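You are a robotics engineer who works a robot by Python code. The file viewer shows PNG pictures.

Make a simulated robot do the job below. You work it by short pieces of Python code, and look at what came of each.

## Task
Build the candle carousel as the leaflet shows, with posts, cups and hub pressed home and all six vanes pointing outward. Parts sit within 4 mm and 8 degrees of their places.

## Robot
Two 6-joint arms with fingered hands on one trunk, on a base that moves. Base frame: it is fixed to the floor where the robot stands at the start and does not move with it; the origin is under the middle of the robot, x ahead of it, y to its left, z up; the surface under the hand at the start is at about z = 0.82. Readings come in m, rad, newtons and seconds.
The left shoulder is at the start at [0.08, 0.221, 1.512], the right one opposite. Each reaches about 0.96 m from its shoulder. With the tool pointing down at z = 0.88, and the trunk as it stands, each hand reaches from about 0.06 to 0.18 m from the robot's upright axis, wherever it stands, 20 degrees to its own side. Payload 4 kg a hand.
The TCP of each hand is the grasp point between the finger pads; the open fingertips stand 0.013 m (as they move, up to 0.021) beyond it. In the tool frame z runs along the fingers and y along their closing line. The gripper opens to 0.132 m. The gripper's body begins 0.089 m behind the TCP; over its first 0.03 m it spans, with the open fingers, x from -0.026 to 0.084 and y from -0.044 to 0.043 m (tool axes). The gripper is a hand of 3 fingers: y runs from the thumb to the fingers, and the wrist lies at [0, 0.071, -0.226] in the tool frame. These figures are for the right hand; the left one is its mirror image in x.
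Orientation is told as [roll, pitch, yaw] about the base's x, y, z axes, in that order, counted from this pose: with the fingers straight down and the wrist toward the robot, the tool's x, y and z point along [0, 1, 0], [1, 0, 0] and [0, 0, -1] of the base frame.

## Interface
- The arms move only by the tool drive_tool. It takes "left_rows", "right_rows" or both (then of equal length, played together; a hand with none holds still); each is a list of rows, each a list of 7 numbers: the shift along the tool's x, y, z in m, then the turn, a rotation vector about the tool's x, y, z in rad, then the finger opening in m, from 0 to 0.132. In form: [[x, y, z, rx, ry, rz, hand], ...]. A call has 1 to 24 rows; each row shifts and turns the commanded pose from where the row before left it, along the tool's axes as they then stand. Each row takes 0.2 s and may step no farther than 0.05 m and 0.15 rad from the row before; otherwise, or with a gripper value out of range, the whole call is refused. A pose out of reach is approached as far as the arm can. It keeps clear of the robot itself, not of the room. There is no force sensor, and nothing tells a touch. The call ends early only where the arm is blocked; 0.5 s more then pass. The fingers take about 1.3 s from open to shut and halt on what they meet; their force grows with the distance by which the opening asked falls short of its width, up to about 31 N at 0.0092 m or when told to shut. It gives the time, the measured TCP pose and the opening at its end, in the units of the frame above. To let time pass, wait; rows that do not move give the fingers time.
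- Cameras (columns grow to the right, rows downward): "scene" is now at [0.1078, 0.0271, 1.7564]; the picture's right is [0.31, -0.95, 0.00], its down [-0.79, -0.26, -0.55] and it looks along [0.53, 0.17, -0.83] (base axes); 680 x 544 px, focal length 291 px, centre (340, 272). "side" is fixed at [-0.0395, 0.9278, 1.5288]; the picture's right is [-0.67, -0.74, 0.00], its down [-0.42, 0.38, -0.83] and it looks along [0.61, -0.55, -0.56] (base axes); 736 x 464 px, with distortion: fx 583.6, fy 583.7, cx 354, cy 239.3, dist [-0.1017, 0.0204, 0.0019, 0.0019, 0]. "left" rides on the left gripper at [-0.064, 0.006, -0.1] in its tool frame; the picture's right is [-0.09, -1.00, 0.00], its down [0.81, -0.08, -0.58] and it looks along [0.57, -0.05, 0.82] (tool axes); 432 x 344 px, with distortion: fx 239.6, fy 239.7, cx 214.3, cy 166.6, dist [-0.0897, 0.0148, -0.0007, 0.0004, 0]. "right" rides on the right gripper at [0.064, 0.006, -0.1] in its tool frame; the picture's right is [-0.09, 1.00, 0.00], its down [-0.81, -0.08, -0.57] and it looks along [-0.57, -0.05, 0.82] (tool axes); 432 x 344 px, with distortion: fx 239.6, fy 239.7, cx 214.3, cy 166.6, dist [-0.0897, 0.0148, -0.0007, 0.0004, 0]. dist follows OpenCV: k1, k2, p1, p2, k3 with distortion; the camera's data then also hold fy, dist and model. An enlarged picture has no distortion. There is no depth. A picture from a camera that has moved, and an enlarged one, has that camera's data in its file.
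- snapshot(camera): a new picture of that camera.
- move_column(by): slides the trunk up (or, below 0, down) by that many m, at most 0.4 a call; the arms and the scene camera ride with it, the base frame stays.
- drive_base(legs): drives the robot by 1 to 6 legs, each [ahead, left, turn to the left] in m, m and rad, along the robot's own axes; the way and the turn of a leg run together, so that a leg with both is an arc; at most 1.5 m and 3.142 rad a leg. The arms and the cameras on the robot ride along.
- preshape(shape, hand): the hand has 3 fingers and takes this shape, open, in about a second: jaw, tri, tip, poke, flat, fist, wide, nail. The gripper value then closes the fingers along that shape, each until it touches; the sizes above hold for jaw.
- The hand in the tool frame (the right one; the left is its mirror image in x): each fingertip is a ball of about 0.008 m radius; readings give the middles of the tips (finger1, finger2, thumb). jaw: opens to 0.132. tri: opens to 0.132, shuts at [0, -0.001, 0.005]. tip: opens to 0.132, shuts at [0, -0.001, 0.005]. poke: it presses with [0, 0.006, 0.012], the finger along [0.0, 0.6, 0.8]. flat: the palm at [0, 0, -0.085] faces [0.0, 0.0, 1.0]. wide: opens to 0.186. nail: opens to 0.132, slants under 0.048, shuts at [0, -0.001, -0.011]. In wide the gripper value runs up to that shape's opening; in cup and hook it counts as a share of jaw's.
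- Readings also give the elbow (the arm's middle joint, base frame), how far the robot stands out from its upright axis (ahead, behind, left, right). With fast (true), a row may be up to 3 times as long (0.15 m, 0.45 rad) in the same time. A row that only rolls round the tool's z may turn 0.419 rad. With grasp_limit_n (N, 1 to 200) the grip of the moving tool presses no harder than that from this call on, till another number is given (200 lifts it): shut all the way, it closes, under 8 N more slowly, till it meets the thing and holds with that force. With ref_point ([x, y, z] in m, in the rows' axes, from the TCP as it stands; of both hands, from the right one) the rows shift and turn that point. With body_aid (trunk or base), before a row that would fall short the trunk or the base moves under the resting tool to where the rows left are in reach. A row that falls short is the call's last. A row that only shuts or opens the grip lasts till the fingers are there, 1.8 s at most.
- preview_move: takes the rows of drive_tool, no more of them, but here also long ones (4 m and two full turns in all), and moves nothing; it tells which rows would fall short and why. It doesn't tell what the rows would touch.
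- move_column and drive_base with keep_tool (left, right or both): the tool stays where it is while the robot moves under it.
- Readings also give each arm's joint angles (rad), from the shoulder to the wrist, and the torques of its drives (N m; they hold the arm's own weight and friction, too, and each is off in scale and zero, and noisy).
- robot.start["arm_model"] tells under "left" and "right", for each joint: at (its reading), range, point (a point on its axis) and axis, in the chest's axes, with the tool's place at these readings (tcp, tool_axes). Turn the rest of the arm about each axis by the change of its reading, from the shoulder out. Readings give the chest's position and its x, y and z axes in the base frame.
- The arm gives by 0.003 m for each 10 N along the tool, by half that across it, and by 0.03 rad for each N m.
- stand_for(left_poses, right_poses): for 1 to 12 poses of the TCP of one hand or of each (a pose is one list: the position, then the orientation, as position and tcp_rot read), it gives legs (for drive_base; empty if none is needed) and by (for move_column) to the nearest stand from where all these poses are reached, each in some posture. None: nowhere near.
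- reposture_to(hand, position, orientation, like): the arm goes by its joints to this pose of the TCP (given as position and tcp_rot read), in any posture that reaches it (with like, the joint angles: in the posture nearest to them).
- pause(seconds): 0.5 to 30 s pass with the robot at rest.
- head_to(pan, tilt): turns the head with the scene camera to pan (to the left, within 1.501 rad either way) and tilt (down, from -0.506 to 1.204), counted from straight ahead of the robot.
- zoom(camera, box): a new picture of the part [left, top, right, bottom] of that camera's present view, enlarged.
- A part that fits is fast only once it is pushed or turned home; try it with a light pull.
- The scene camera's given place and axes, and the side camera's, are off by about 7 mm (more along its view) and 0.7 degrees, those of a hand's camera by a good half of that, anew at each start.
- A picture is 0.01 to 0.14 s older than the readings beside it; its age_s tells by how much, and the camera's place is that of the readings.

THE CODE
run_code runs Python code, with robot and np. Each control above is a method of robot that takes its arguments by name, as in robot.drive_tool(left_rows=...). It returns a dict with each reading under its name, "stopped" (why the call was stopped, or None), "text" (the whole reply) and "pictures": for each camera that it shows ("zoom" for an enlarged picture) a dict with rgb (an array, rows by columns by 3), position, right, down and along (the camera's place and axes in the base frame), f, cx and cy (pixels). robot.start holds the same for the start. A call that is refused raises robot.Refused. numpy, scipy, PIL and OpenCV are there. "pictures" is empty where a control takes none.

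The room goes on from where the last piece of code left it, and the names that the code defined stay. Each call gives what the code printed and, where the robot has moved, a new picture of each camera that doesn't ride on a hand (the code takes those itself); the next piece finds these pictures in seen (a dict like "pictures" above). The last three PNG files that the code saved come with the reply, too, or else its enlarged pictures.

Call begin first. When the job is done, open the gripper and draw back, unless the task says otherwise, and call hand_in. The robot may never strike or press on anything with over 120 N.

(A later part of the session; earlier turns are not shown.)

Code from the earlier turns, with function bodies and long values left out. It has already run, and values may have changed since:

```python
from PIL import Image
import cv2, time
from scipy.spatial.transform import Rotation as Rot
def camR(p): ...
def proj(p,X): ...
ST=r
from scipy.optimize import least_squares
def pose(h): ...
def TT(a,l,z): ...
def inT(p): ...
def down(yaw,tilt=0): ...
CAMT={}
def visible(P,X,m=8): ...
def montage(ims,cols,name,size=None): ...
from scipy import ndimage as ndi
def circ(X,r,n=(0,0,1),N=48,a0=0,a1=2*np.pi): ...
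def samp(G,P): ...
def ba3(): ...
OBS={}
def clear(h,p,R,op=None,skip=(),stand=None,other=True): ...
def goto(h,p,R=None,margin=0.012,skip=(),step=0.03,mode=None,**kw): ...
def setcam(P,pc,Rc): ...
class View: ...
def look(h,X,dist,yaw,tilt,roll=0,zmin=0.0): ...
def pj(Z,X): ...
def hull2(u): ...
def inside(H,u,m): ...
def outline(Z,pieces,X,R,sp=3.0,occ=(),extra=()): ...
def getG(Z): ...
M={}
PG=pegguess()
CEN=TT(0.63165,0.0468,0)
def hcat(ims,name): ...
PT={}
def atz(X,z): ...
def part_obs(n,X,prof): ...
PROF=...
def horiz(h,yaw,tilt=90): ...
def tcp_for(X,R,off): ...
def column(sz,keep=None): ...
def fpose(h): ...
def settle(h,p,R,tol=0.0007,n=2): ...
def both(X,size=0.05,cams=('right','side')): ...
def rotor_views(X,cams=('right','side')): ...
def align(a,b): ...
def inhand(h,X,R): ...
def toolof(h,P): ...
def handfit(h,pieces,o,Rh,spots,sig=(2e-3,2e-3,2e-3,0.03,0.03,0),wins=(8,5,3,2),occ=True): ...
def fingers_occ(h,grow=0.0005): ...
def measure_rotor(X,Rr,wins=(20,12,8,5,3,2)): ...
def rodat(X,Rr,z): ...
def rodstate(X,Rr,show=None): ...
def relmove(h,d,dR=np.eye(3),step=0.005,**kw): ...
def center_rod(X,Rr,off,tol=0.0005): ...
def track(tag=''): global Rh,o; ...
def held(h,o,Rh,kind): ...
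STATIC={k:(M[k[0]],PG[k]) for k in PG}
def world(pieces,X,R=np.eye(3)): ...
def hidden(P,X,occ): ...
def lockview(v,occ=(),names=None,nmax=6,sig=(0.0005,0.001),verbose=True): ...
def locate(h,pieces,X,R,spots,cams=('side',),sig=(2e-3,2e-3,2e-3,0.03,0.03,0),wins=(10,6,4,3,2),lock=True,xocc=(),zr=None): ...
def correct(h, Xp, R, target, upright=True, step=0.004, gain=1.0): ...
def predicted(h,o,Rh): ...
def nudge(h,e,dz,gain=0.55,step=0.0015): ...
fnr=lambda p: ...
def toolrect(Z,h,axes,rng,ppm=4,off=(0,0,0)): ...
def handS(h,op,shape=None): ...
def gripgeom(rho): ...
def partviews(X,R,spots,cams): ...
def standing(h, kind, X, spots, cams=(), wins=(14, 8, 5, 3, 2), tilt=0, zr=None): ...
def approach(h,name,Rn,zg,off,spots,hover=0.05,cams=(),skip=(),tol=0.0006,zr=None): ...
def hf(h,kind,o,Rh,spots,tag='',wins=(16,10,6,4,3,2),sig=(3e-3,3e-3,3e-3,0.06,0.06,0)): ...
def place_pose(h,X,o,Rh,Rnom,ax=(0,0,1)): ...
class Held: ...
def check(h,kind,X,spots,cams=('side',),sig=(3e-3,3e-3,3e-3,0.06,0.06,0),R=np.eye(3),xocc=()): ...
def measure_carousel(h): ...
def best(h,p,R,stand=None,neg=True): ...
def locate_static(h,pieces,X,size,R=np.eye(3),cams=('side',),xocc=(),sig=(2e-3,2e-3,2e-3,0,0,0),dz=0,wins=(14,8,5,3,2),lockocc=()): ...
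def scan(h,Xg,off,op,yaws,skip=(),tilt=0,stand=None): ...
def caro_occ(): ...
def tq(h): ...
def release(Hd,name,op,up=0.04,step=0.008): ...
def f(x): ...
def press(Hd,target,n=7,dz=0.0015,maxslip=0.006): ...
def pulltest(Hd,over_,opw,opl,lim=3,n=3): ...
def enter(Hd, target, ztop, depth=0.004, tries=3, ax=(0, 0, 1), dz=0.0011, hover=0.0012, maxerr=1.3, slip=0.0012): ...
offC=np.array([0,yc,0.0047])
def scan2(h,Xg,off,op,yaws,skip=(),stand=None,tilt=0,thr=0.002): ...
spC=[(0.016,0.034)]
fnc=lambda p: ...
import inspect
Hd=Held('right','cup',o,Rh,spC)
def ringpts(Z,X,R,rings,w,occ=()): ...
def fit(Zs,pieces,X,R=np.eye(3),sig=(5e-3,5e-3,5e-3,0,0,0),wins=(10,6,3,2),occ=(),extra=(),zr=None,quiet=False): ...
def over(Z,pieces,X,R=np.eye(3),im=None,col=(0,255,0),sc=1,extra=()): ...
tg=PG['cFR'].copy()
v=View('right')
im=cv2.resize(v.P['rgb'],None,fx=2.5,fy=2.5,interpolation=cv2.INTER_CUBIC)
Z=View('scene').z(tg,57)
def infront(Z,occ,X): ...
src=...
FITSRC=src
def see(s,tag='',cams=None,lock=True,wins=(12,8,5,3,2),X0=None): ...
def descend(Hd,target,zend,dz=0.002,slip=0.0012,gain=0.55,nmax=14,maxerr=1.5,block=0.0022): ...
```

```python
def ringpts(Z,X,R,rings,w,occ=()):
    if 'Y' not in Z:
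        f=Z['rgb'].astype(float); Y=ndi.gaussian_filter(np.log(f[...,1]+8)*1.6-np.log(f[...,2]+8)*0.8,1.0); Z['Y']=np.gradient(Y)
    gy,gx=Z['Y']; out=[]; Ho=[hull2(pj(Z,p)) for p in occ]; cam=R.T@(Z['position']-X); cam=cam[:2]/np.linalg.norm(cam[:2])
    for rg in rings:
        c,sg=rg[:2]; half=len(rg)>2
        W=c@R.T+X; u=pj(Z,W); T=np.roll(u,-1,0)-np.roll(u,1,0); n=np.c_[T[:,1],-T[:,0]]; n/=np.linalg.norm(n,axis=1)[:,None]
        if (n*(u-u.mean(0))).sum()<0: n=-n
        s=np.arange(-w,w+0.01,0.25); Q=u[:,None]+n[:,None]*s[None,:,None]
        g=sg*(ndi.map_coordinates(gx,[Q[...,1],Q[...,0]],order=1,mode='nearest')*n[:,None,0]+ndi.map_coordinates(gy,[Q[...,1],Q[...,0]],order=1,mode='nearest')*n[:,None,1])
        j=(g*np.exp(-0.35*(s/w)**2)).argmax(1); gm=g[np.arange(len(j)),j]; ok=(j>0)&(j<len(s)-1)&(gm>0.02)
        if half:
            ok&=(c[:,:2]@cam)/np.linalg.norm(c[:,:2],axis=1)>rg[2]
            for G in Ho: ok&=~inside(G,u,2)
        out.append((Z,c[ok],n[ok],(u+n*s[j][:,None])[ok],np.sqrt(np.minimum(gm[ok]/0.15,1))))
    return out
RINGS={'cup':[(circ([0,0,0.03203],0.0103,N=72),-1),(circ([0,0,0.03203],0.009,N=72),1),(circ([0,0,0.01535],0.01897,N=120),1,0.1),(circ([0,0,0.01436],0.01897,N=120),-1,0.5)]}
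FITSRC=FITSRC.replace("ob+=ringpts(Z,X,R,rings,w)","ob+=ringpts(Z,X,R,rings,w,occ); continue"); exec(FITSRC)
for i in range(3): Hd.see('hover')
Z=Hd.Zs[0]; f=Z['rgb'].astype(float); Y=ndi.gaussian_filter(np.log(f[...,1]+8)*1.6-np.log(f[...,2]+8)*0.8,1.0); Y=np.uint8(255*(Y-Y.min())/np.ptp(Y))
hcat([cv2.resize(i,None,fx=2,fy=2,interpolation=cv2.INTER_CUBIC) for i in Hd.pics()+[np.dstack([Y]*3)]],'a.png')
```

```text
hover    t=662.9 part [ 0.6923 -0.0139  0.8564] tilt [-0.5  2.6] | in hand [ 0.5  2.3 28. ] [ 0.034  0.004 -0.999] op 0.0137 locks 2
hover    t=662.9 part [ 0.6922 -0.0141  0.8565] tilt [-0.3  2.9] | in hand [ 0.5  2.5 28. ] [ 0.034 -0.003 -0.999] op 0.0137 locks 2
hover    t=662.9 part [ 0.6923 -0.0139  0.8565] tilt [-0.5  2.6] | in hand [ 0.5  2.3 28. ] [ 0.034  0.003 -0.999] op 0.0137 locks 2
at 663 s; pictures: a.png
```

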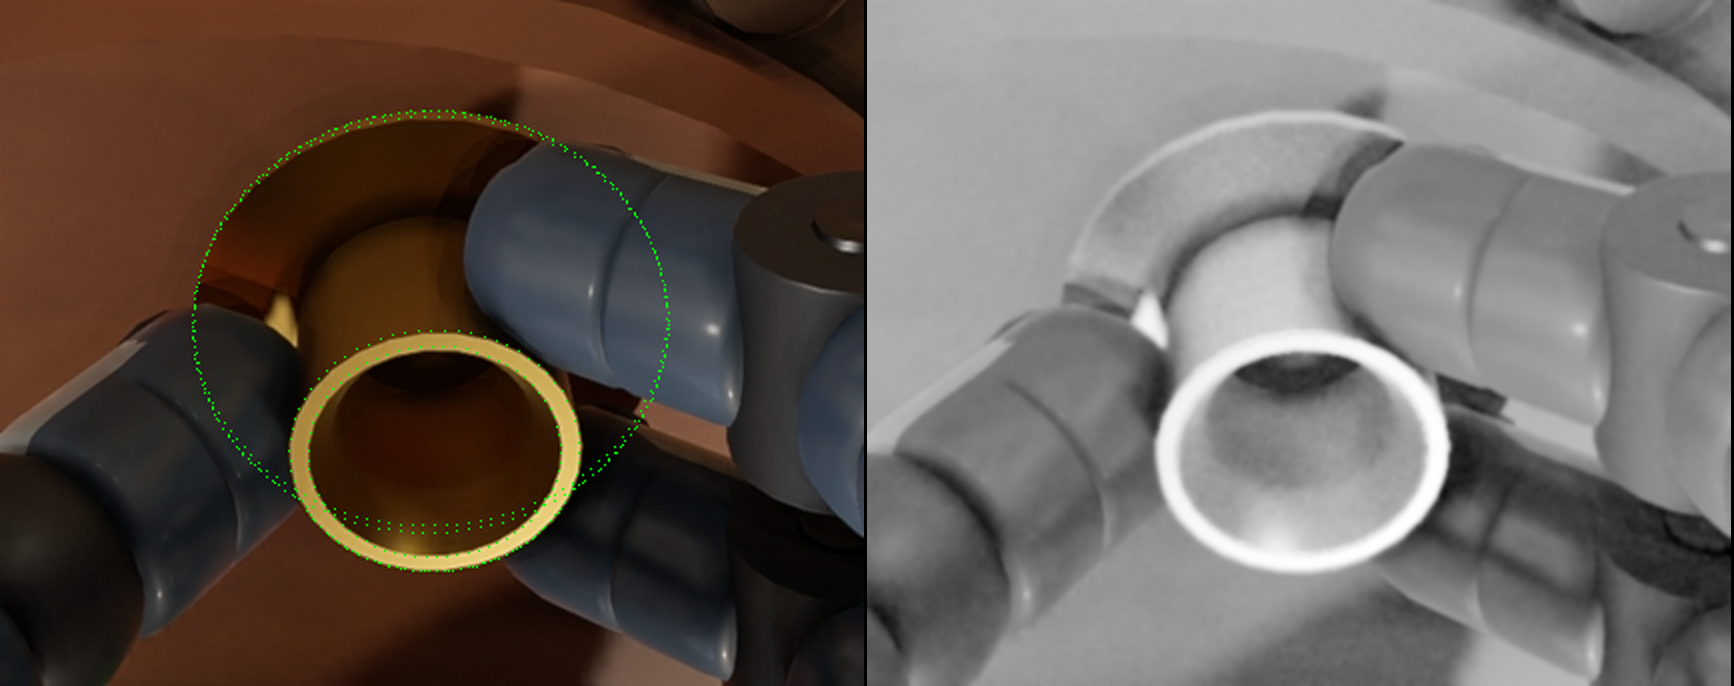

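```python
s_=inspect.getsource(ringpts).replace("np.log(f[...,1]+8)*1.6-np.log(f[...,2]+8)*0.8","(f[...,1]-0.7*f[...,2])/30"); exec(s_); RINGSRC=s_
FITSRC=FITSRC.replace("quiet=False,xocc=()):","quiet=False,xocc=(),prior=None):").replace("y/sig[free]*2]","y/sig[free]*2,(prior(X0+x[:3],Rn) if prior else [])]"); exec(FITSRC)
SEESRC=inspect.getsource(see).replace("xocc=s.xocc)","xocc=s.xocc,prior=(lambda X,R:s.prior(Rm.T@(X-t),Rm.T@R)) if getattr(s,'prior',None) else None)"); exec(SEESRC); Held.see=see
def vprior(x0=0.00025,zb=0.0047):
    def f(o,Rh):
        p=o+Rh[:,2]*(zb-o[2])/Rh[2,2]; return np.ones(60)*(p[0]-x0)/0.0006
    return f
for pr in (None,vprior()):
    Hd.prior=pr
    for i in range(2): Hd.see('hover')
hcat([cv2.resize(i,None,fx=3,fy=3,interpolation=cv2.INTER_CUBIC) for i in Hd.pics()],'a.png')
```

```text
hover    t=662.9 part [ 0.6926 -0.0138  0.856 ] tilt [-1.7  2.7] | in hand [ 0.7  2.  28.5] [ 0.014  0.012 -1.   ] op 0.0137 locks 2
hover    t=662.9 part [ 0.6926 -0.0138  0.856 ] tilt [-1.7  2.7] | in hand [ 0.7  2.  28.5] [ 0.015  0.012 -1.   ] op 0.0137 locks 2
hover    t=662.9 part [ 0.6923 -0.0134  0.8554] tilt [-1.6  2.2] | in hand [ 0.2  1.8 29. ] [ 0.019  0.02  -1.   ] op 0.0137 locks 2
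hover    t=662.9 part [ 0.6923 -0.0134  0.8554] tilt [-1.7  2.1] | in hand [ 0.2  1.7 29. ] [ 0.019  0.021 -1.   ] op 0.0137 locks 2
at 663 s; pictures: a.png
```

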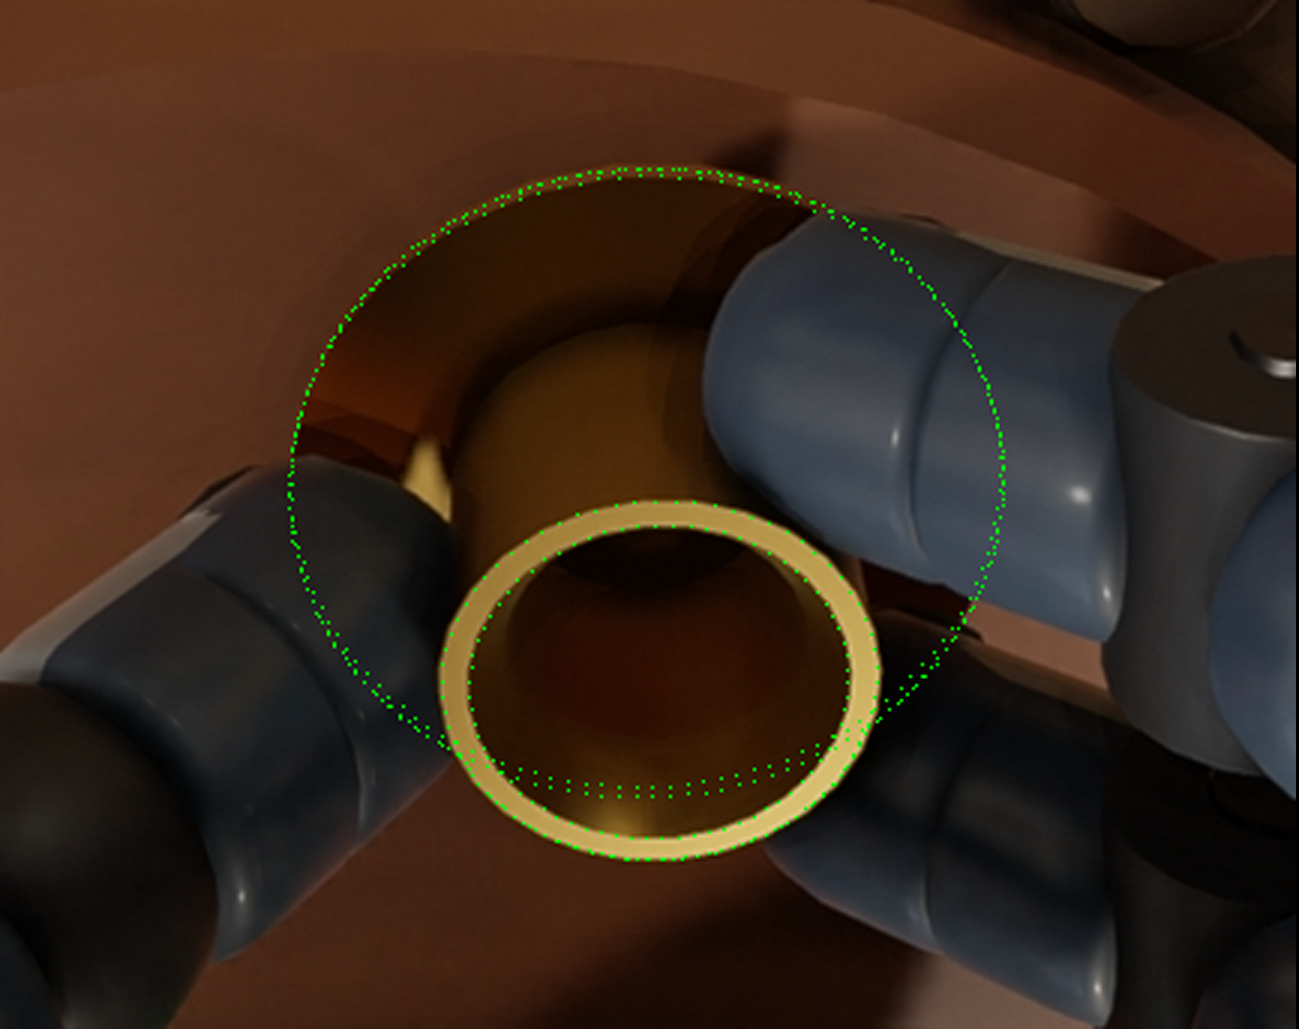

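```python
ok=enter(Hd,tg,0.8514,depth=0.004,tries=2); print(ok,Hd.over)
hcat(Hd.pics(),'a.png')
```

```text
centre   t=663.5 part [ 0.6919 -0.0124  0.8541] tilt [ 0.2 -0.4] | in hand [-0.2  1.5 28.8] [ 0.039  0.026 -0.999] op 0.0138 locks 2
centre   t=663.9 part [ 0.6918 -0.0122  0.8521] tilt [-0.7 -0.6] | in hand [ 0.1  1.2 29. ] [ 0.027  0.036 -0.999] op 0.0138 locks 2
centre   t=664.5 part [ 0.6915 -0.0123  0.8517] tilt [-0.4 -0.5] | in hand [ 0.3  0.8 29.3] [ 0.018  0.045 -0.999] op 0.0138 locks 2
centre   t=664.9 part [ 0.6912 -0.0123  0.8513] tilt [ 0.1 -0.6] | in hand [ 0.2  0.5 29.4] [ 0.021  0.054 -0.998] op 0.0138 locks 2
centre   t=665.5 part [ 0.6913 -0.0123  0.8527] tilt [ 0.2 -0.4] | in hand [ 0.2  0.5 29.4] [ 0.022  0.056 -0.998] op 0.0138 locks 2
centre   t=665.7 part [ 0.6915 -0.0121  0.8531] tilt [-0.1  0. ] | in hand [ 0.2  0.5 29.3] [ 0.023  0.056 -0.998] op 0.0138 locks 2
   err [0.3298 0.5585 0.4842]
down     t=666.1 part [ 0.6915 -0.0121  0.8529] tilt [0.  0.1] | in hand [ 0.1  0.5 29.3] [ 0.025  0.053 -0.998] op 0.0138 locks 2
down     t=666.8 part [ 0.6912 -0.0122  0.851 ] tilt [-0.1 -0.4] | in hand [ 0.3  0.2 29.4] [ 0.019  0.058 -0.998] op 0.0138 locks 2
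down     t=667.4 part [ 0.6913 -0.0122  0.8495] tilt [-1.3 -2.2] | in hand [ 0.4 -0.7 29.2] [ 0.015  0.099 -0.995] op 0.0139 locks 2
down     t=667.9 part [ 0.6911 -0.012   0.8473] tilt [-1.2 -3.8] | in hand [ 0.  -1.4 29.1] [ 0.028  0.127 -0.991] op 0.0136 locks 3
   entry there
True -0.0014817679169765877
at 668 s; pictures: scene, side, a.png
```

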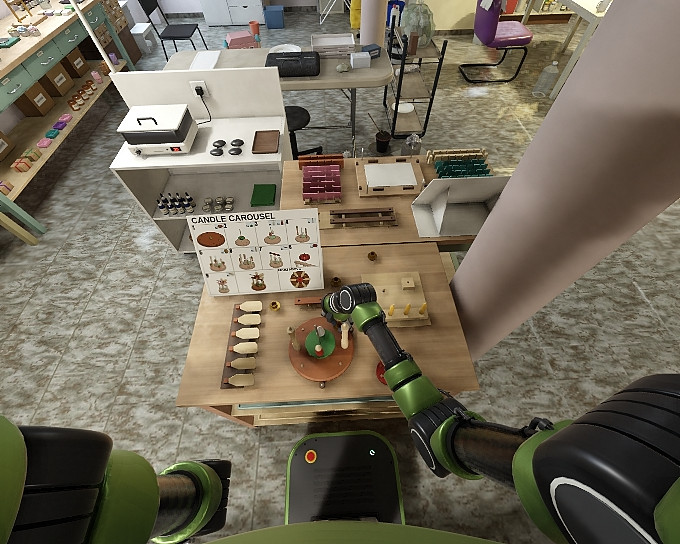

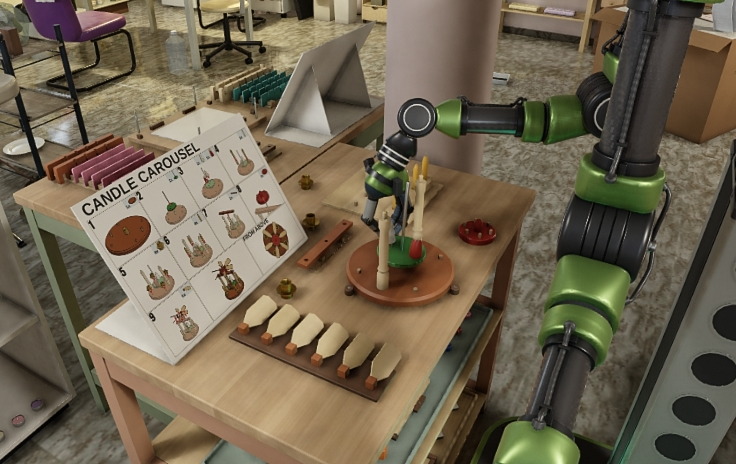

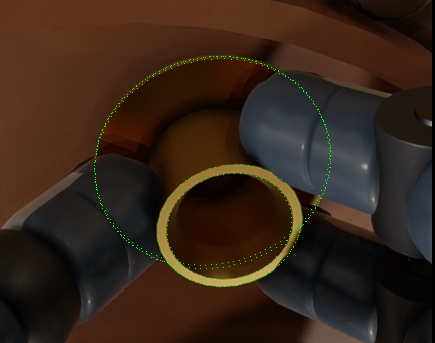

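```python
def seat(Hd,hg,n=9,dz=0.0014,maxover=0.0062,gain=0.6,ax=np.array([0,0,1.]),maxslip=0.005,first=True):
    # part's foot is on its peg: steer the hand so that the part stands along ax, and press
    z0=Hd.t[2]; cmd=0; o0=Hd.o.copy(); ov=0
    for i in range(n):
        e=Hd.R[:,2]-ax; d=-np.array([e[0],e[1],0])*hg*gain; tl=np.degrees(np.linalg.norm(e))
        z=0 if (tl>2.5 and i<2 and first) else dz
        relmove(Hd.h,d+[0,0,-z],step=0.002); cmd+=z; Hd.see('seat'); ov=cmd-(z0-Hd.t[2]); print('      overtravel mm %.1f'%(ov*1000),tq(Hd.h)[[1,3]])
        if ov>maxover or abs(Hd.o[2]-o0[2])>maxslip: break
    return ov
ov=seat(Hd,0.024)
hcat(Hd.pics(),'a.png')
```

```text
seat     t=668.6 part [ 0.6909 -0.0119  0.8472] tilt [-1.3 -4.4] | in hand [-0.  -1.5 29. ] [ 0.03   0.138 -0.99 ] op 0.0142 locks 3
      overtravel mm -0.2 [9.45 7.2 ]
seat     t=669.4 part [ 0.6915 -0.0121  0.8485] tilt [-0.2 -0.7] | in hand [ 0.3  0.3 29.5] [ 0.023  0.068 -0.997] op 0.0124 locks 2
      overtravel mm 1.4 [10.08  6.55]
seat     t=670.2 part [ 0.6913 -0.0123  0.8466] tilt [0.1 0.1] | in hand [ 0.5  0.7 29.6] [ 0.017  0.052 -0.998] op 0.0132 locks 2
      overtravel mm 1.1 [9.94 7.41]
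seat     t=671.0 part [ 0.6917 -0.012   0.8463] tilt [ 0.5 -0.5] | in hand [ 0.3  0.6 29.1] [ 0.028  0.056 -0.998] op 0.0138 locks 2
      overtravel mm 1.7 [8.54 5.44]
seat     t=671.8 part [ 0.6918 -0.012   0.8465] tilt [ 0.5 -0.4] | in hand [ 0.2  1.1 29.2] [ 0.03   0.055 -0.998] op 0.013 locks 2
      overtravel mm 3.4 [7.06 5.53]
seat     t=672.4 part [ 0.6919 -0.0119  0.8471] tilt [ 0.4 -0.3] | in hand [ 0.3  1.3 28.7] [ 0.03   0.053 -0.998] op 0.0141 locks 2
      overtravel mm 4.8 [6.55 5.27]
seat     t=672.9 part [ 0.6919 -0.012   0.8471] tilt [ 0.4 -0.4] | in hand [ 0.3  1.7 28.4] [ 0.031  0.05  -0.998] op 0.0146 locks 2
      overtravel mm 6.0 [6.84 3.58]
seat     t=673.3 part [ 0.6919 -0.0119  0.8473] tilt [ 0.3 -0.4] | in hand [ 0.2  1.8 28.2] [ 0.032  0.05  -0.998] op 0.0146 locks 2
      overtravel mm 7.4 [6.22 2.82]
at 673 s; pictures: scene, side, a.png
```

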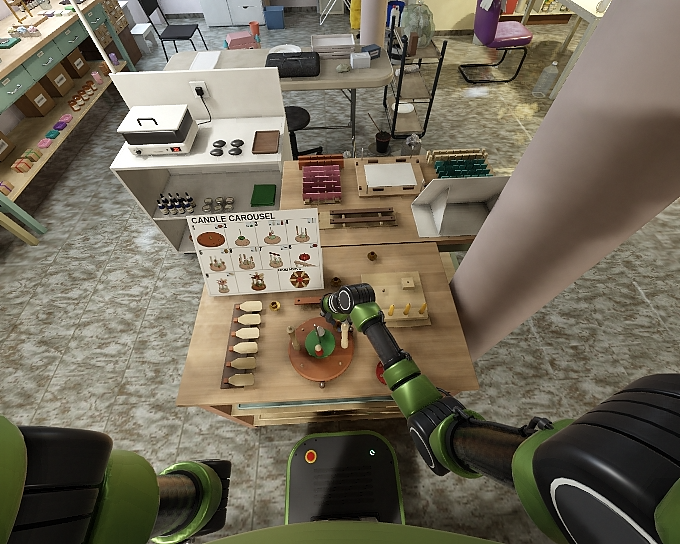

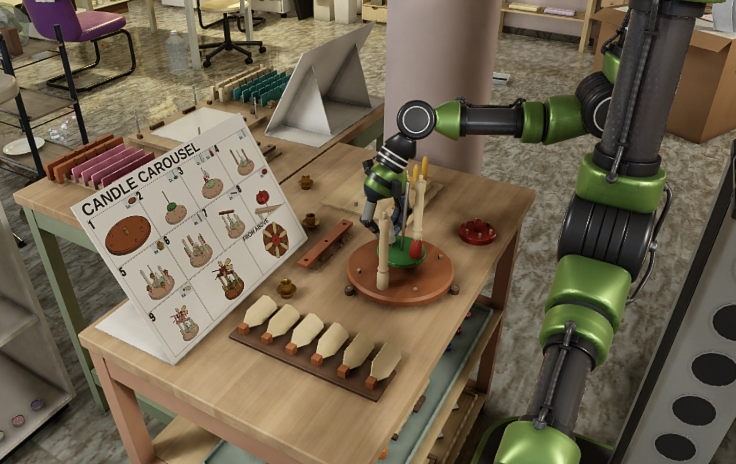

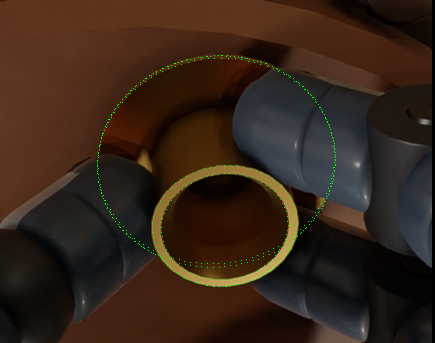

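```python
relmove('right',[0,0,0.006],step=0.002); Hd.see('eased')
release(Hd,'cup4',0.023,up=0.05)
print(inT(PT['cup4']))
for yw,tl in [(-120,25),(-100,30),(-90,35),(-135,30),(-70,35)]:
    p_,R_=look('right',PT['cup4']+[0,0,0.008],0.17,yw,tl); print(yw,tl,inT(p_),round(best('right',p_,R_)[0],2),clear('right',p_,R_))
```

```text
eased    t=674.4 part [ 0.6919 -0.012   0.8474] tilt [ 0.3 -0.3] | in hand [ 0.4  0.7 29.2] [ 0.028  0.053 -0.998] op 0.0128 locks 2
[ 0.6919 -0.012   0.8474]
-120 25 [ 0.6988 -0.019   0.9083] 0.47 [(-0.0107, 'post1#0'), (-0.0072, 'post1#1'), (-0.0006, 'rotor#s4')]
-100 30 [ 0.6961 -0.0154  0.9089] 0.52 [(-0.0245, 'post1#1'), (-0.0146, 'post1#0'), (0.0055, 'tree#2')]
-90 35 [ 0.692  -0.0146  0.9091] 0.57 [(-0.0265, 'post1#1'), (-0.0197, 'post1#0'), (-0.0034, 'tree#2')]
-135 30 [ 0.6934 -0.0172  0.9089] -0.04 [(-0.0163, 'post1#0'), (-0.0108, 'rotor#s4'), (-0.0086, 'rotor#s5')]
-70 35 [ 0.6929 -0.0144  0.9091] 0.5 [(-0.025, 'post1#1'), (-0.0197, 'post1#0'), (0.0048, 'tree#2')]
at 678 s; pictures: scene, side, 3070_zoom.png, 3071_zoom.png, 3072_zoom.png
```

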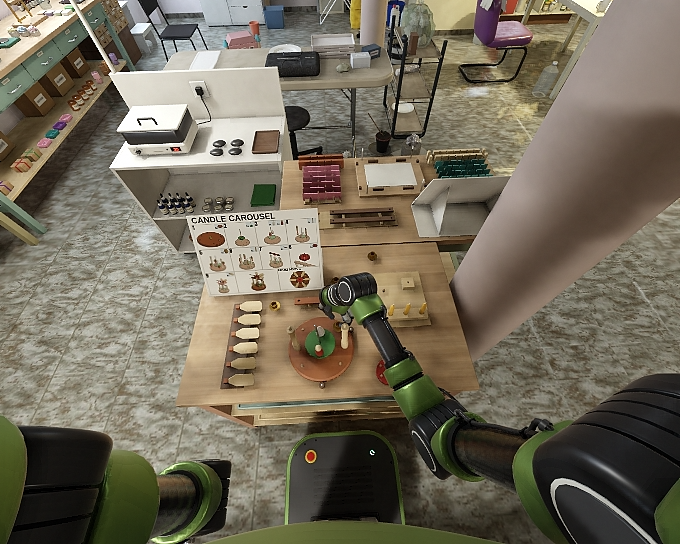

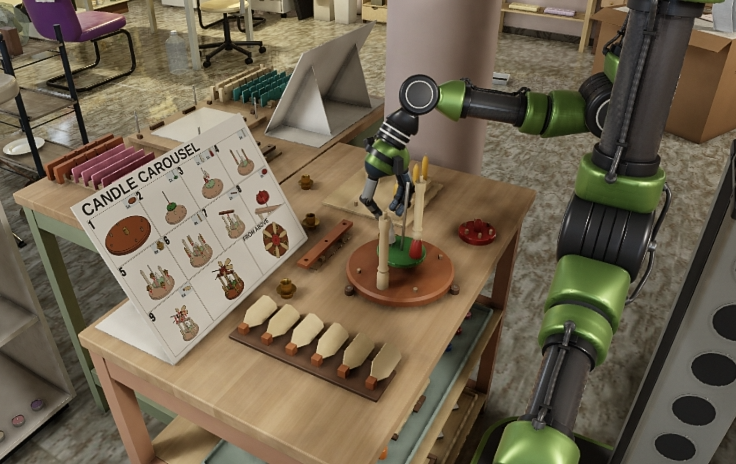

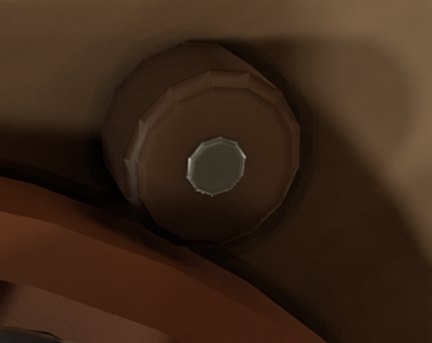

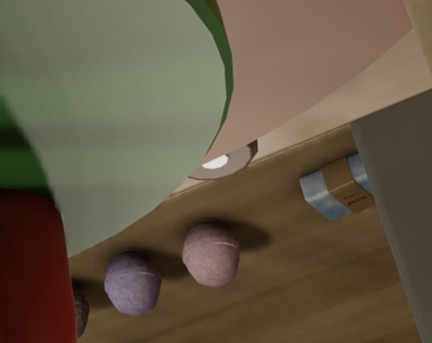

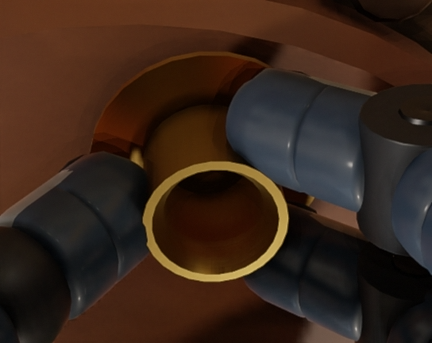

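```python
for dist in (0.22,0.27,0.32):
  for yw,tl in [(-120,-25),(-100,-25),(-135,-25),(-120,-35),(-100,-35),(-135,-35)]:
    p_,R_=look('right',PT['cup4']+[0,0,0.008],dist,yw,tl); print(dist,yw,tl,inT(p_),inT(p_+R_@CAMT['right'][0]),round(best('right',p_,R_)[0],2),clear('right',p_,R_)[:2])
```

```text
0.22 -120 -25 [ 0.7671 -0.0614  0.9071] [ 0.8512 -0.117   0.965 ] 0.65 [(0.0307, 'c1#0'), (0.0341, 'c1#1')]
0.22 -100 -25 [ 0.7795 -0.0327  0.9071] [ 0.8775 -0.0562  0.965 ] 0.45 [(0.0447, 'bar'), (0.0634, 'c1#0')]
0.22 -135 -25 [ 0.7518 -0.0792  0.9071] [ 0.8186 -0.1547  0.965 ] 0.59 [(0.0052, 'c1#0'), (0.0056, 'c1#1')]
0.22 -120 -35 [ 0.7737 -0.0652  0.8907] [ 0.8651 -0.1251  0.9303] 0.28 [(0.0265, 'c1#0'), (0.029, 'c1#1')]
0.22 -100 -35 [ 0.787  -0.034   0.8907] [ 0.8934 -0.059   0.9303] -9 [(0.0276, 'bar'), (0.0512, 'table')]
0.22 -135 -35 [ 0.7572 -0.0846  0.8907] [ 0.83   -0.1661  0.9303] 0.69 [(-0.0022, 'c1#0'), (0.0038, 'c1#1')]
0.27 -120 -25 [ 0.8033 -0.0853  0.932 ] [ 0.8874 -0.1409  0.9899] 0.62 [(0.0514, 'c1#0'), (0.0514, 'c1#1')]
0.27 -100 -25 [ 0.8216 -0.0428  0.932 ] [ 0.9196 -0.0663  0.9899] -9 [(0.0589, 'leaf3'), (0.0599, 'leaf4')]
0.27 -135 -25 [ 0.7806 -0.1116  0.932 ] [ 0.8473 -0.1871  0.9899] 0.61 [(0.0242, 'c1#1'), (0.0263, 'c1#0')]
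0.27 -120 -35 [ 0.8131 -0.0909  0.9077] [ 0.9045 -0.1508  0.9473] -9 [(0.0489, 'c1#0'), (0.0533, 'c1#1')]
0.27 -100 -35 [ 0.8328 -0.0447  0.9077] [ 0.9391 -0.0697  0.9473] -9 [(0.0371, 'leaf3'), (0.0446, 'leaf4')]
0.27 -135 -35 [ 0.7885 -0.1196  0.9077] [ 0.8614 -0.2011  0.9473] 0.69 [(0.0172, 'c1#0'), (0.0202, 'c1#1')]
0.32 -120 -25 [ 0.8395 -0.1091  0.9569] [ 0.9235 -0.1647  1.0149] 0.61 [(0.0863, 'c1#0'), (0.0876, 'c1#1')]
0.32 -100 -25 [ 0.8638 -0.0528  0.9569] [ 0.9618 -0.0763  1.0149] -9 [(0.0477, 'leaf5'), (0.053, 'leaf4')]
0.32 -135 -25 [ 0.8093 -0.144   0.9569] [ 0.8761 -0.2195  1.0149] 0.62 [(0.0587, 'c1#1'), (0.0598, 'c1#0')]
0.32 -120 -35 [ 0.8525 -0.1166  0.9247] [ 0.9439 -0.1765  0.9643] -9 [(0.0773, 'tray'), (0.0853, 'table')]
0.32 -100 -35 [ 0.8785 -0.0554  0.9247] [ 0.9849 -0.0804  0.9643] -9 [(0.0377, 'leaf4'), (0.0391, 'leaf5')]
0.32 -135 -35 [ 0.8199 -0.1546  0.9247] [ 0.8927 -0.2361  0.9643] 0.5 [(0.054, 'c2#0'), (0.0557, 'c2#1')]
at 678 s; pictures: none, as the robot has not moved
```

```python
p_,R_=look('right',PT['cup4']+[0,0,0.008],0.22,-120,-27)
goto('right',TT(0.74,-0.045,0.93),pose('right')[1],margin=0.01)
goto('right',p_,R_,margin=0.02)
X_,R_,ims=locate_static('right',M['cup'],PT['cup4'],0.035,cams=('scene',),dz=0.012,sig=(2e-3,2e-3,3e-3,0.03,0.03,0),lockocc=caro_occ()+world(M['cup'],PT['cup4']))
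v=View('right'); Z=v.z(PT['cup4']+[0,0,0.008],36)
hcat([cv2.resize(i,None,fx=2,fy=2,interpolation=cv2.INTER_CUBIC) for i in [Z['rgb']]+ims[:1]],'a.png'); hcat([cv2.resize(i,None,fx=2,fy=2,interpolation=cv2.INTER_CUBIC) for i in [v.P['rgb']]+ims[1:]],'b.png')
```

```text
fit [ 0.6887 -0.0144  0.8476] axis [0.0856 0.1261 0.9883] n [11, 16, 13, 20, 73] med px 0.47
at 681 s; pictures: scene, side, a.png, b.png
```

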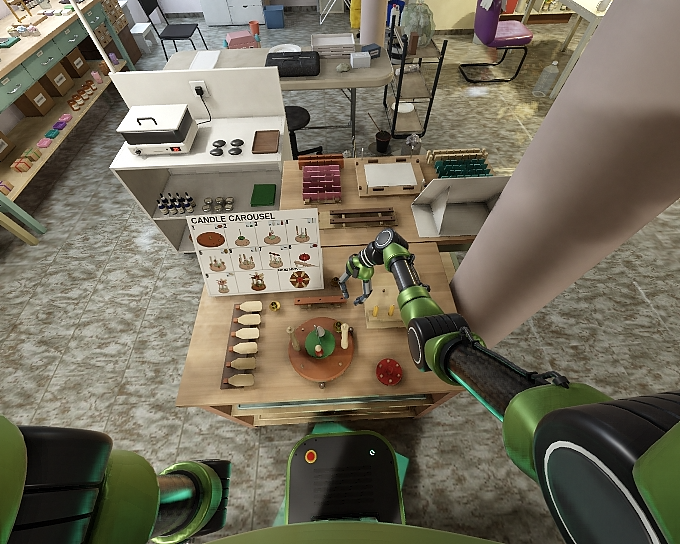

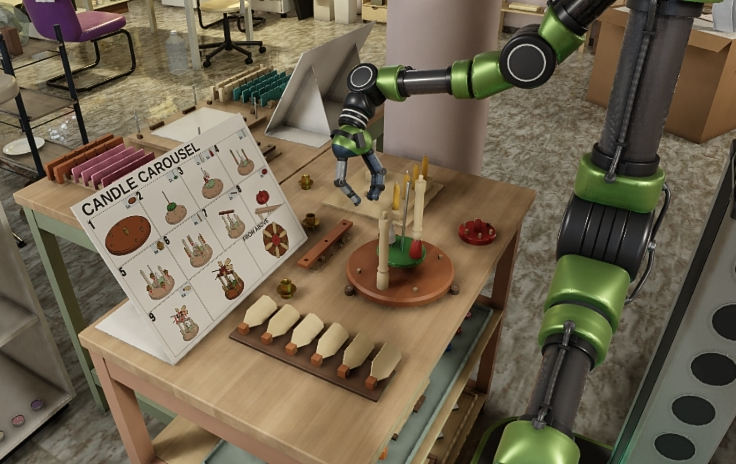

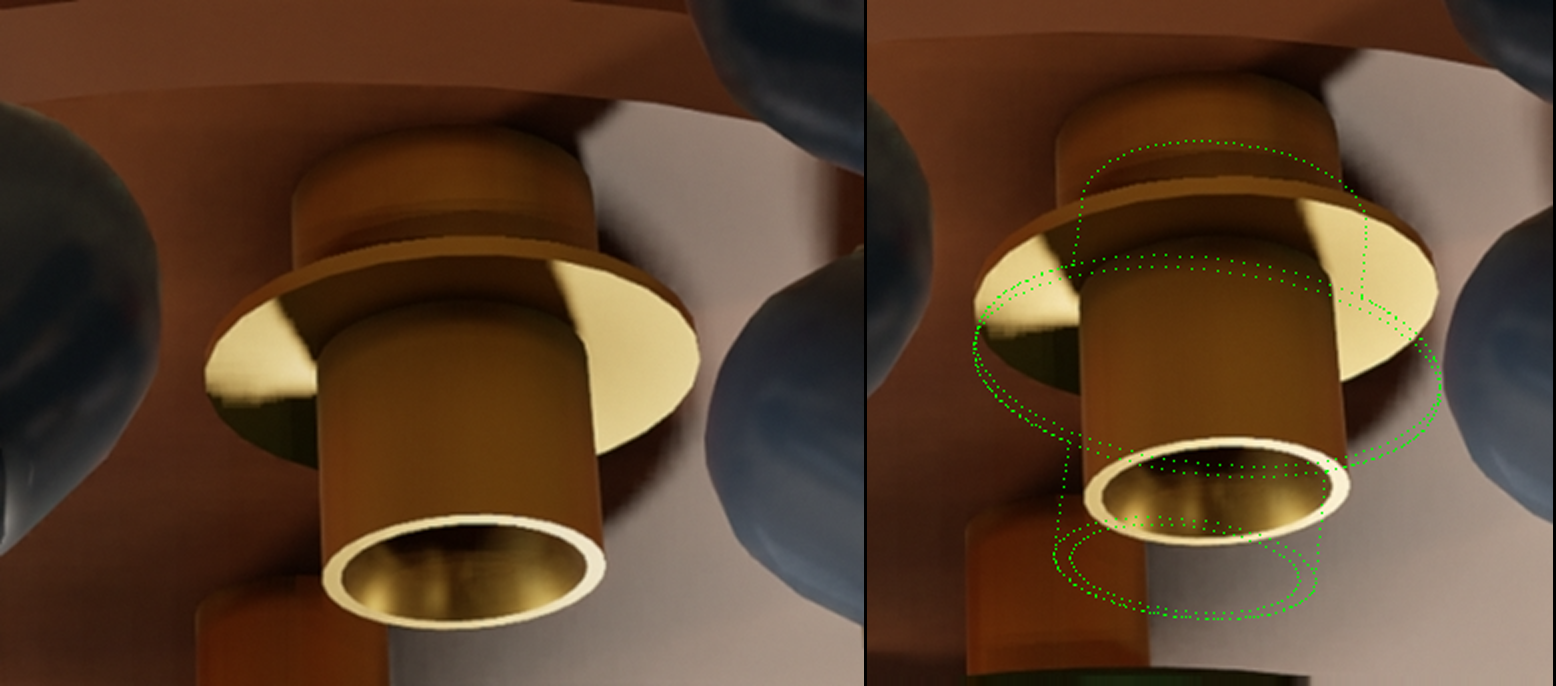

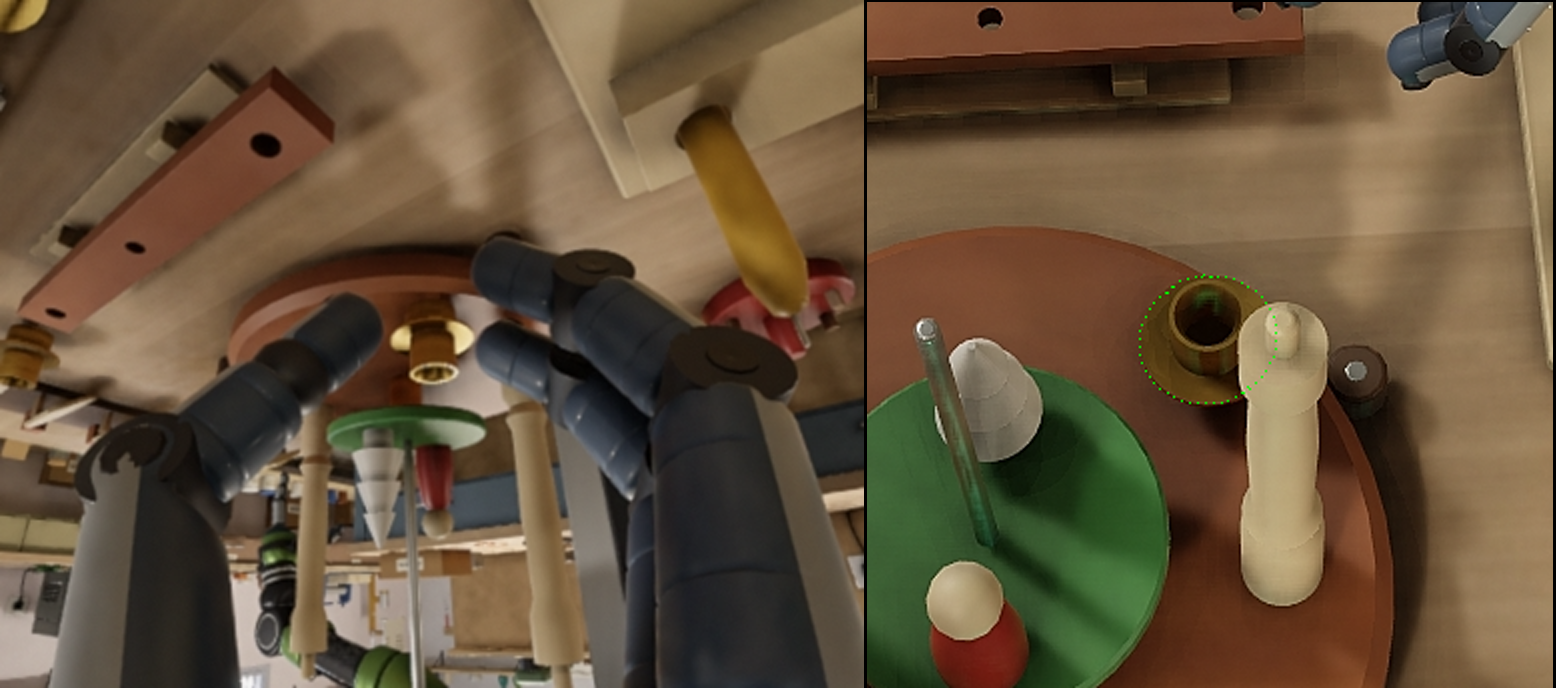

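```python
v=View('right'); fo=fingers_occ('right')
Xc=TT(0.6911,-0.0127,0.843)
Z=v.z(Xc+[0,0,0.014],36)
Zs_=[Z,View('scene').z(Xc+[0,0,0.014],57)]
for ZZ,sg in (([Z],(0.3e-3,0.3e-3,3e-3,0.03,0.03,0)),):
    X_,R_=fit(ZZ,M['cup'],Xc,sig=sg,wins=(20,14,8,5,3,2),occ=fo)
ims=[over(Z,M['cup'],X_,R_)]
for k in ('post1','post2'):
    Zp=[v.z(PT[k]+[0,0,dz],40) for dz in (0.02,0.14)]
    Xp,Rp=fit(Zp,M['post'],PT[k],sig=(1e-3,1e-3,2e-3,0,0,0),wins=(14,8,5,3,2),occ=fo); ims.append(over(Zp[0],M['post'],Xp,Rp))
Zb=v.z(STATIC['bush'][1],36); Xb,_=fit([Zb],STATIC['bush'][0],STATIC['bush'][1],sig=(0.3e-3,0.3e-3,2e-3,0,0,0),wins=(14,8,5,3,2),occ=fo+world(M['cup'],X_,R_)); print(inT(STATIC['bush'][1])); ims.append(over(Zb,STATIC['bush'][0],STATIC['bush'][1]))
montage([cv2.resize(i,None,fx=1.7,fy=1.7,interpolation=cv2.INTER_CUBIC) for i in ims],2,'a.png')
```

```text
fit [ 0.6924 -0.014   0.8434] axis [ 0.0018 -0.0003  1.    ] n [72, 65, 2, 39] med px 0.23
  fit [ 0.6323 -0.0298  0.8422] axis [0. 0. 1.] n [90, 246] med px 0.26
  fit [0.6323 0.1217 0.8421] axis [0. 0. 1.] n [140, 224] med px 0.33
  fit [0.6316 0.0466 0.8679] axis [0. 0. 1.] n [98] med px 0.26
[0.6316 0.0468 0.8668]
at 681 s; pictures: a.png
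```

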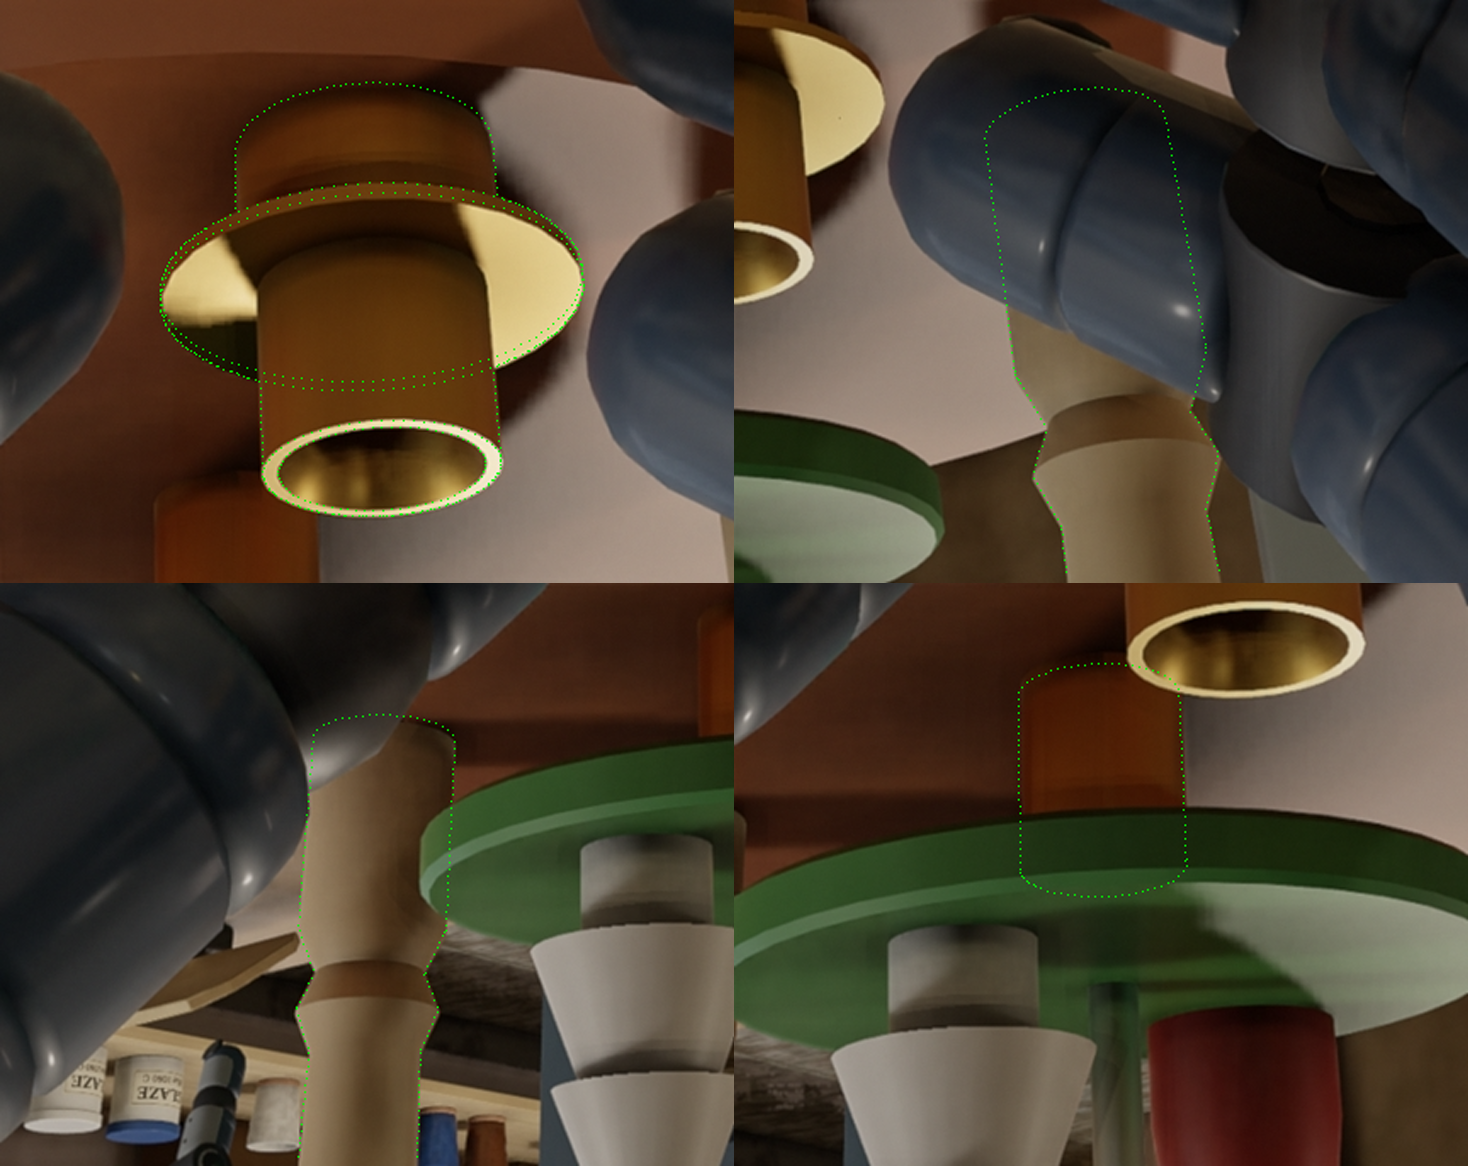

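```python
BASEOCC=[np.vstack([circ(TT(0.6316,0.0469,0.82),0.108,N=40),circ(TT(0.6316,0.0469,0.8425),0.107,N=40)])]
def lockview(v,occ=(),names=None,nmax=6,sig=(0.0005,0.001),verbose=True):
    half=v.P['rgb'].shape[1]/12; obs=[]; items=[]; p0=np.array(v.P['position']); Rc=camR(v.P)
    oc=[p for p in occ if ((p-p0)@v.P['along']).min()>0.01]
    cand=sorted(STATIC.items(),key=lambda kv:np.linalg.norm(kv[1][1]-p0))
    for k,(pcs,X) in cand:
        if names and k not in names: continue
        c=np.vstack(pcs).mean(0)+X; d=np.linalg.norm(c-p0)
        if not visible(v.P,c,12) or hidden(v.P,c,[p for p in oc if np.linalg.norm(p.mean(0)-c)>0.012]) or len(obs)>=nmax: continue
        o_=[p for p in oc if np.linalg.norm(p-p0,axis=1).min()<d-0.008 and np.linalg.norm((p.mean(0)-c)[:2])>0.004]
        if k[0]=='s' and (c-CEN)[:2]@(c-p0)[:2]>0: o_=o_+BASEOCC
        ext=np.ptp(np.vstack(pcs),axis=0).max(); Z=v.z(c,float(np.clip(ext*0.8*v.P['f']/d,half,120)))
        Pall,_=outline(Z,pcs,X,np.eye(3),sp=2.0); P3,N=outline(Z,pcs,X,np.eye(3),sp=2.0,occ=o_)
        if len(P3)<0.6*len(Pall) or len(P3)<10: continue
        u=pj(Z,P3+X); gx,gy=getG(Z); w=int(np.clip((2.5*sig[0]+2.5*sig[1]*d)*Z['f']/d,5,16))
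        def sc(sh):
            Q=u[None]+np.atleast_2d(sh)[:,None]; return np.sqrt(np.linalg.norm(samp(gx,Q)*N[:,0,None]+samp(gy,Q)*N[:,1,None],axis=-1)).mean(-1)
        sh=np.mgrid[-w:w+1,-w:w+1].reshape(2,-1).T.astype(float); S=sc(sh); b=sh[S.argmax()]
        if np.abs(b).max()>=w: continue
        s2=b+np.mgrid[-4:5,-4:5].reshape(2,-1).T*0.25; S2=sc(s2); b=s2[S2.argmax()]
        if S2.max()<1.35*np.median(S): continue
        obs.append((k,Z,c,pj(Z,c)[0]+b,Z['f']/d*0.00022+0.35)); items.append((Z,pcs,X))
    v.used=[o[0] for o in obs]
    if not obs:
        if verbose: print('  no lock')
        return []
    def f(x):
        R=Rc@Rot.from_rotvec(x[3:]).as_matrix()
        return np.r_[np.concatenate([(pj(setcam(Z,p0+x[:3],R),c)[0]-u)/s for k,Z,c,u,s in obs]),x[:3]/sig[0],x[3:]/sig[1]]
    o=least_squares(f,np.zeros(6),loss='cauchy',f_scale=2.0,x_scale=1e-3); x=o.x; R=Rc@Rot.from_rotvec(x[3:]).as_matrix(); v.P=setcam(v.P,p0+x[:3],R); v.x=x*1000
    if verbose: print('  lock',v.c,v.used,(x*1000).round(1),'res',o.fun[:-6].round(1))
    return [(setcam(Z,p0+x[:3],R),pcs,X) for Z,pcs,X in items]
PT['cup4']=TT(0.6911,-0.0127,0.843); part_obs('cup4',PT['cup4'],PROF['cup'])
Rn=down(-120)
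goto('right',TT(0.73,-0.04,0.93),Rn,margin=0.01)
goto('right',tcp_for(PT['cup4']+[0,0,0.0265+0.035],Rn,offC),Rn,margin=0.006)
for c in ('right','scene'):
    v=View(c); lockview(v,fingers_occ('right')+caro_occ(),sig=(0.0005,0.001) if c!='scene' else (0.002,0.003))
X_,R_,Zs,t_,Rm_=standing('right','cup',PT['cup4'],spC); print(inT(X_))
hcat([over(Z,M['cup'],X_,R_) for Z in Zs],'a.png')
```

```text
lock right ['s2'] [-0.1  0.   0.  -0.1 -0.   0. ] res [0.  0.1]
  lock scene ['cNR', 's3', 'cNL', 'cFL', 's2'] [ 0.1  0.1 -0.1  0.  -0.1  0.1] res [-0.3 -0.7 -0.3  0.7  0.6 -0.  -0.  -0.1  0.   0.2]
[ 0.6914 -0.0128  0.844 ]
at 684 s; pictures: scene, side, a.png
```

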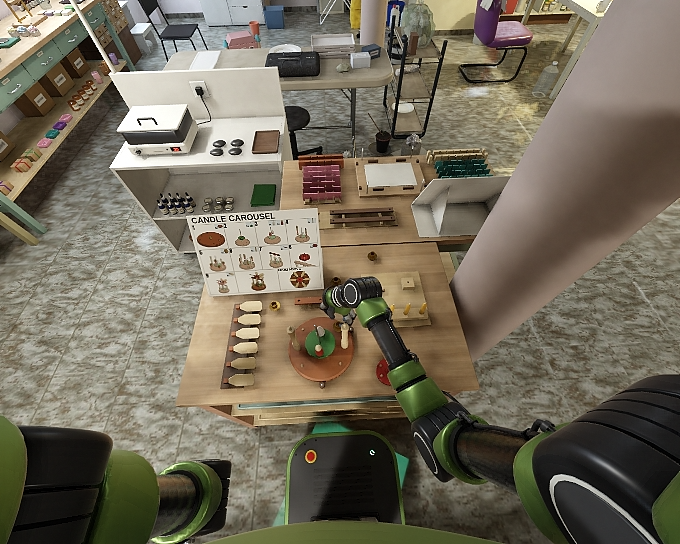

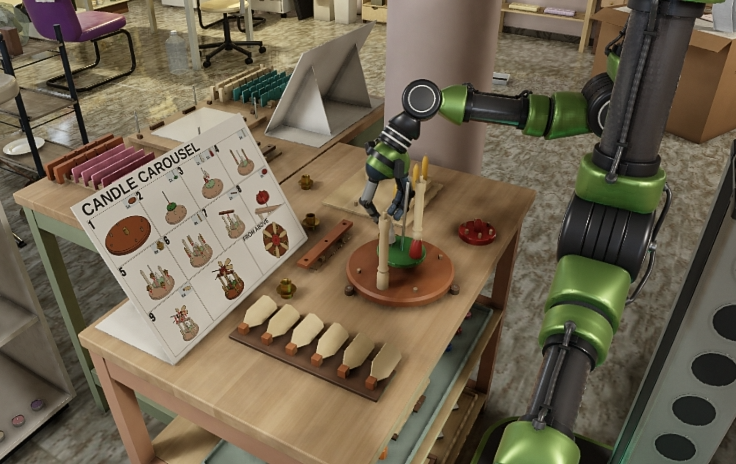

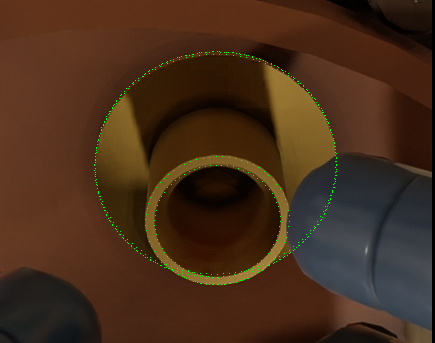

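```python
goto('right',tcp_for(X_+[0,0,0.026],Rn,offC),Rn,skip=('cup4',),step=0.008,margin=0.002)
X_,R_,Zs,t_,Rm_=standing('right','cup',X_,spC); e=X_+[0,0,0.026]-(t_+Rm_@offC); print(inT(X_),inT(e)*1000)
if np.linalg.norm(e)>0.0007: relmove('right',e*0.6)
X_,R_,Zs,t_,Rm_=standing('right','cup',X_,spC)
Hd=Held('right','cup',Rm_.T@(X_-t_),Rm_.T,spC); Hd.cams=(); Hd.xocc=caro_occ(); Hd.prior=vprior()
print(pulltest(Hd,0,0.021,0.012,lim=3))
hcat(Hd.pics(),'a.png')
```

```text
[ 0.6918 -0.0133  0.8435] [1.5318 0.4709 0.2926]
light    t=687.8 part [ 0.6912 -0.0129  0.8443] tilt [ 1.  -0.3] | in hand [-0.3  1.7 30.5] [ 0.015 -0.007 -1.   ] op 0.0159 locks 1
pull     t=688.4 part [ 0.6906 -0.0126  0.8429] tilt [ 0.7 -0.6] | in hand [ 0.   1.2 33. ] [ 0.013 -0.    -1.   ] op 0.0151 locks 1
pull     t=689.0 part [ 0.6907 -0.0126  0.8437] tilt [ 1.  -0.3] | in hand [-0.   1.5 35. ] [ 0.014 -0.009 -1.   ] op 0.0146 locks 1
pull     t=690.5 part [ 0.6907 -0.0127  0.8437] tilt [1.  0.1] | in hand [-0.1  0.9 37.8] [ 0.012 -0.012 -1.   ] op 0.0145 locks 1
   hand rose 6.7 mm, part rose -0.6 mm
True
at 691 s; pictures: scene, side, a.png
```

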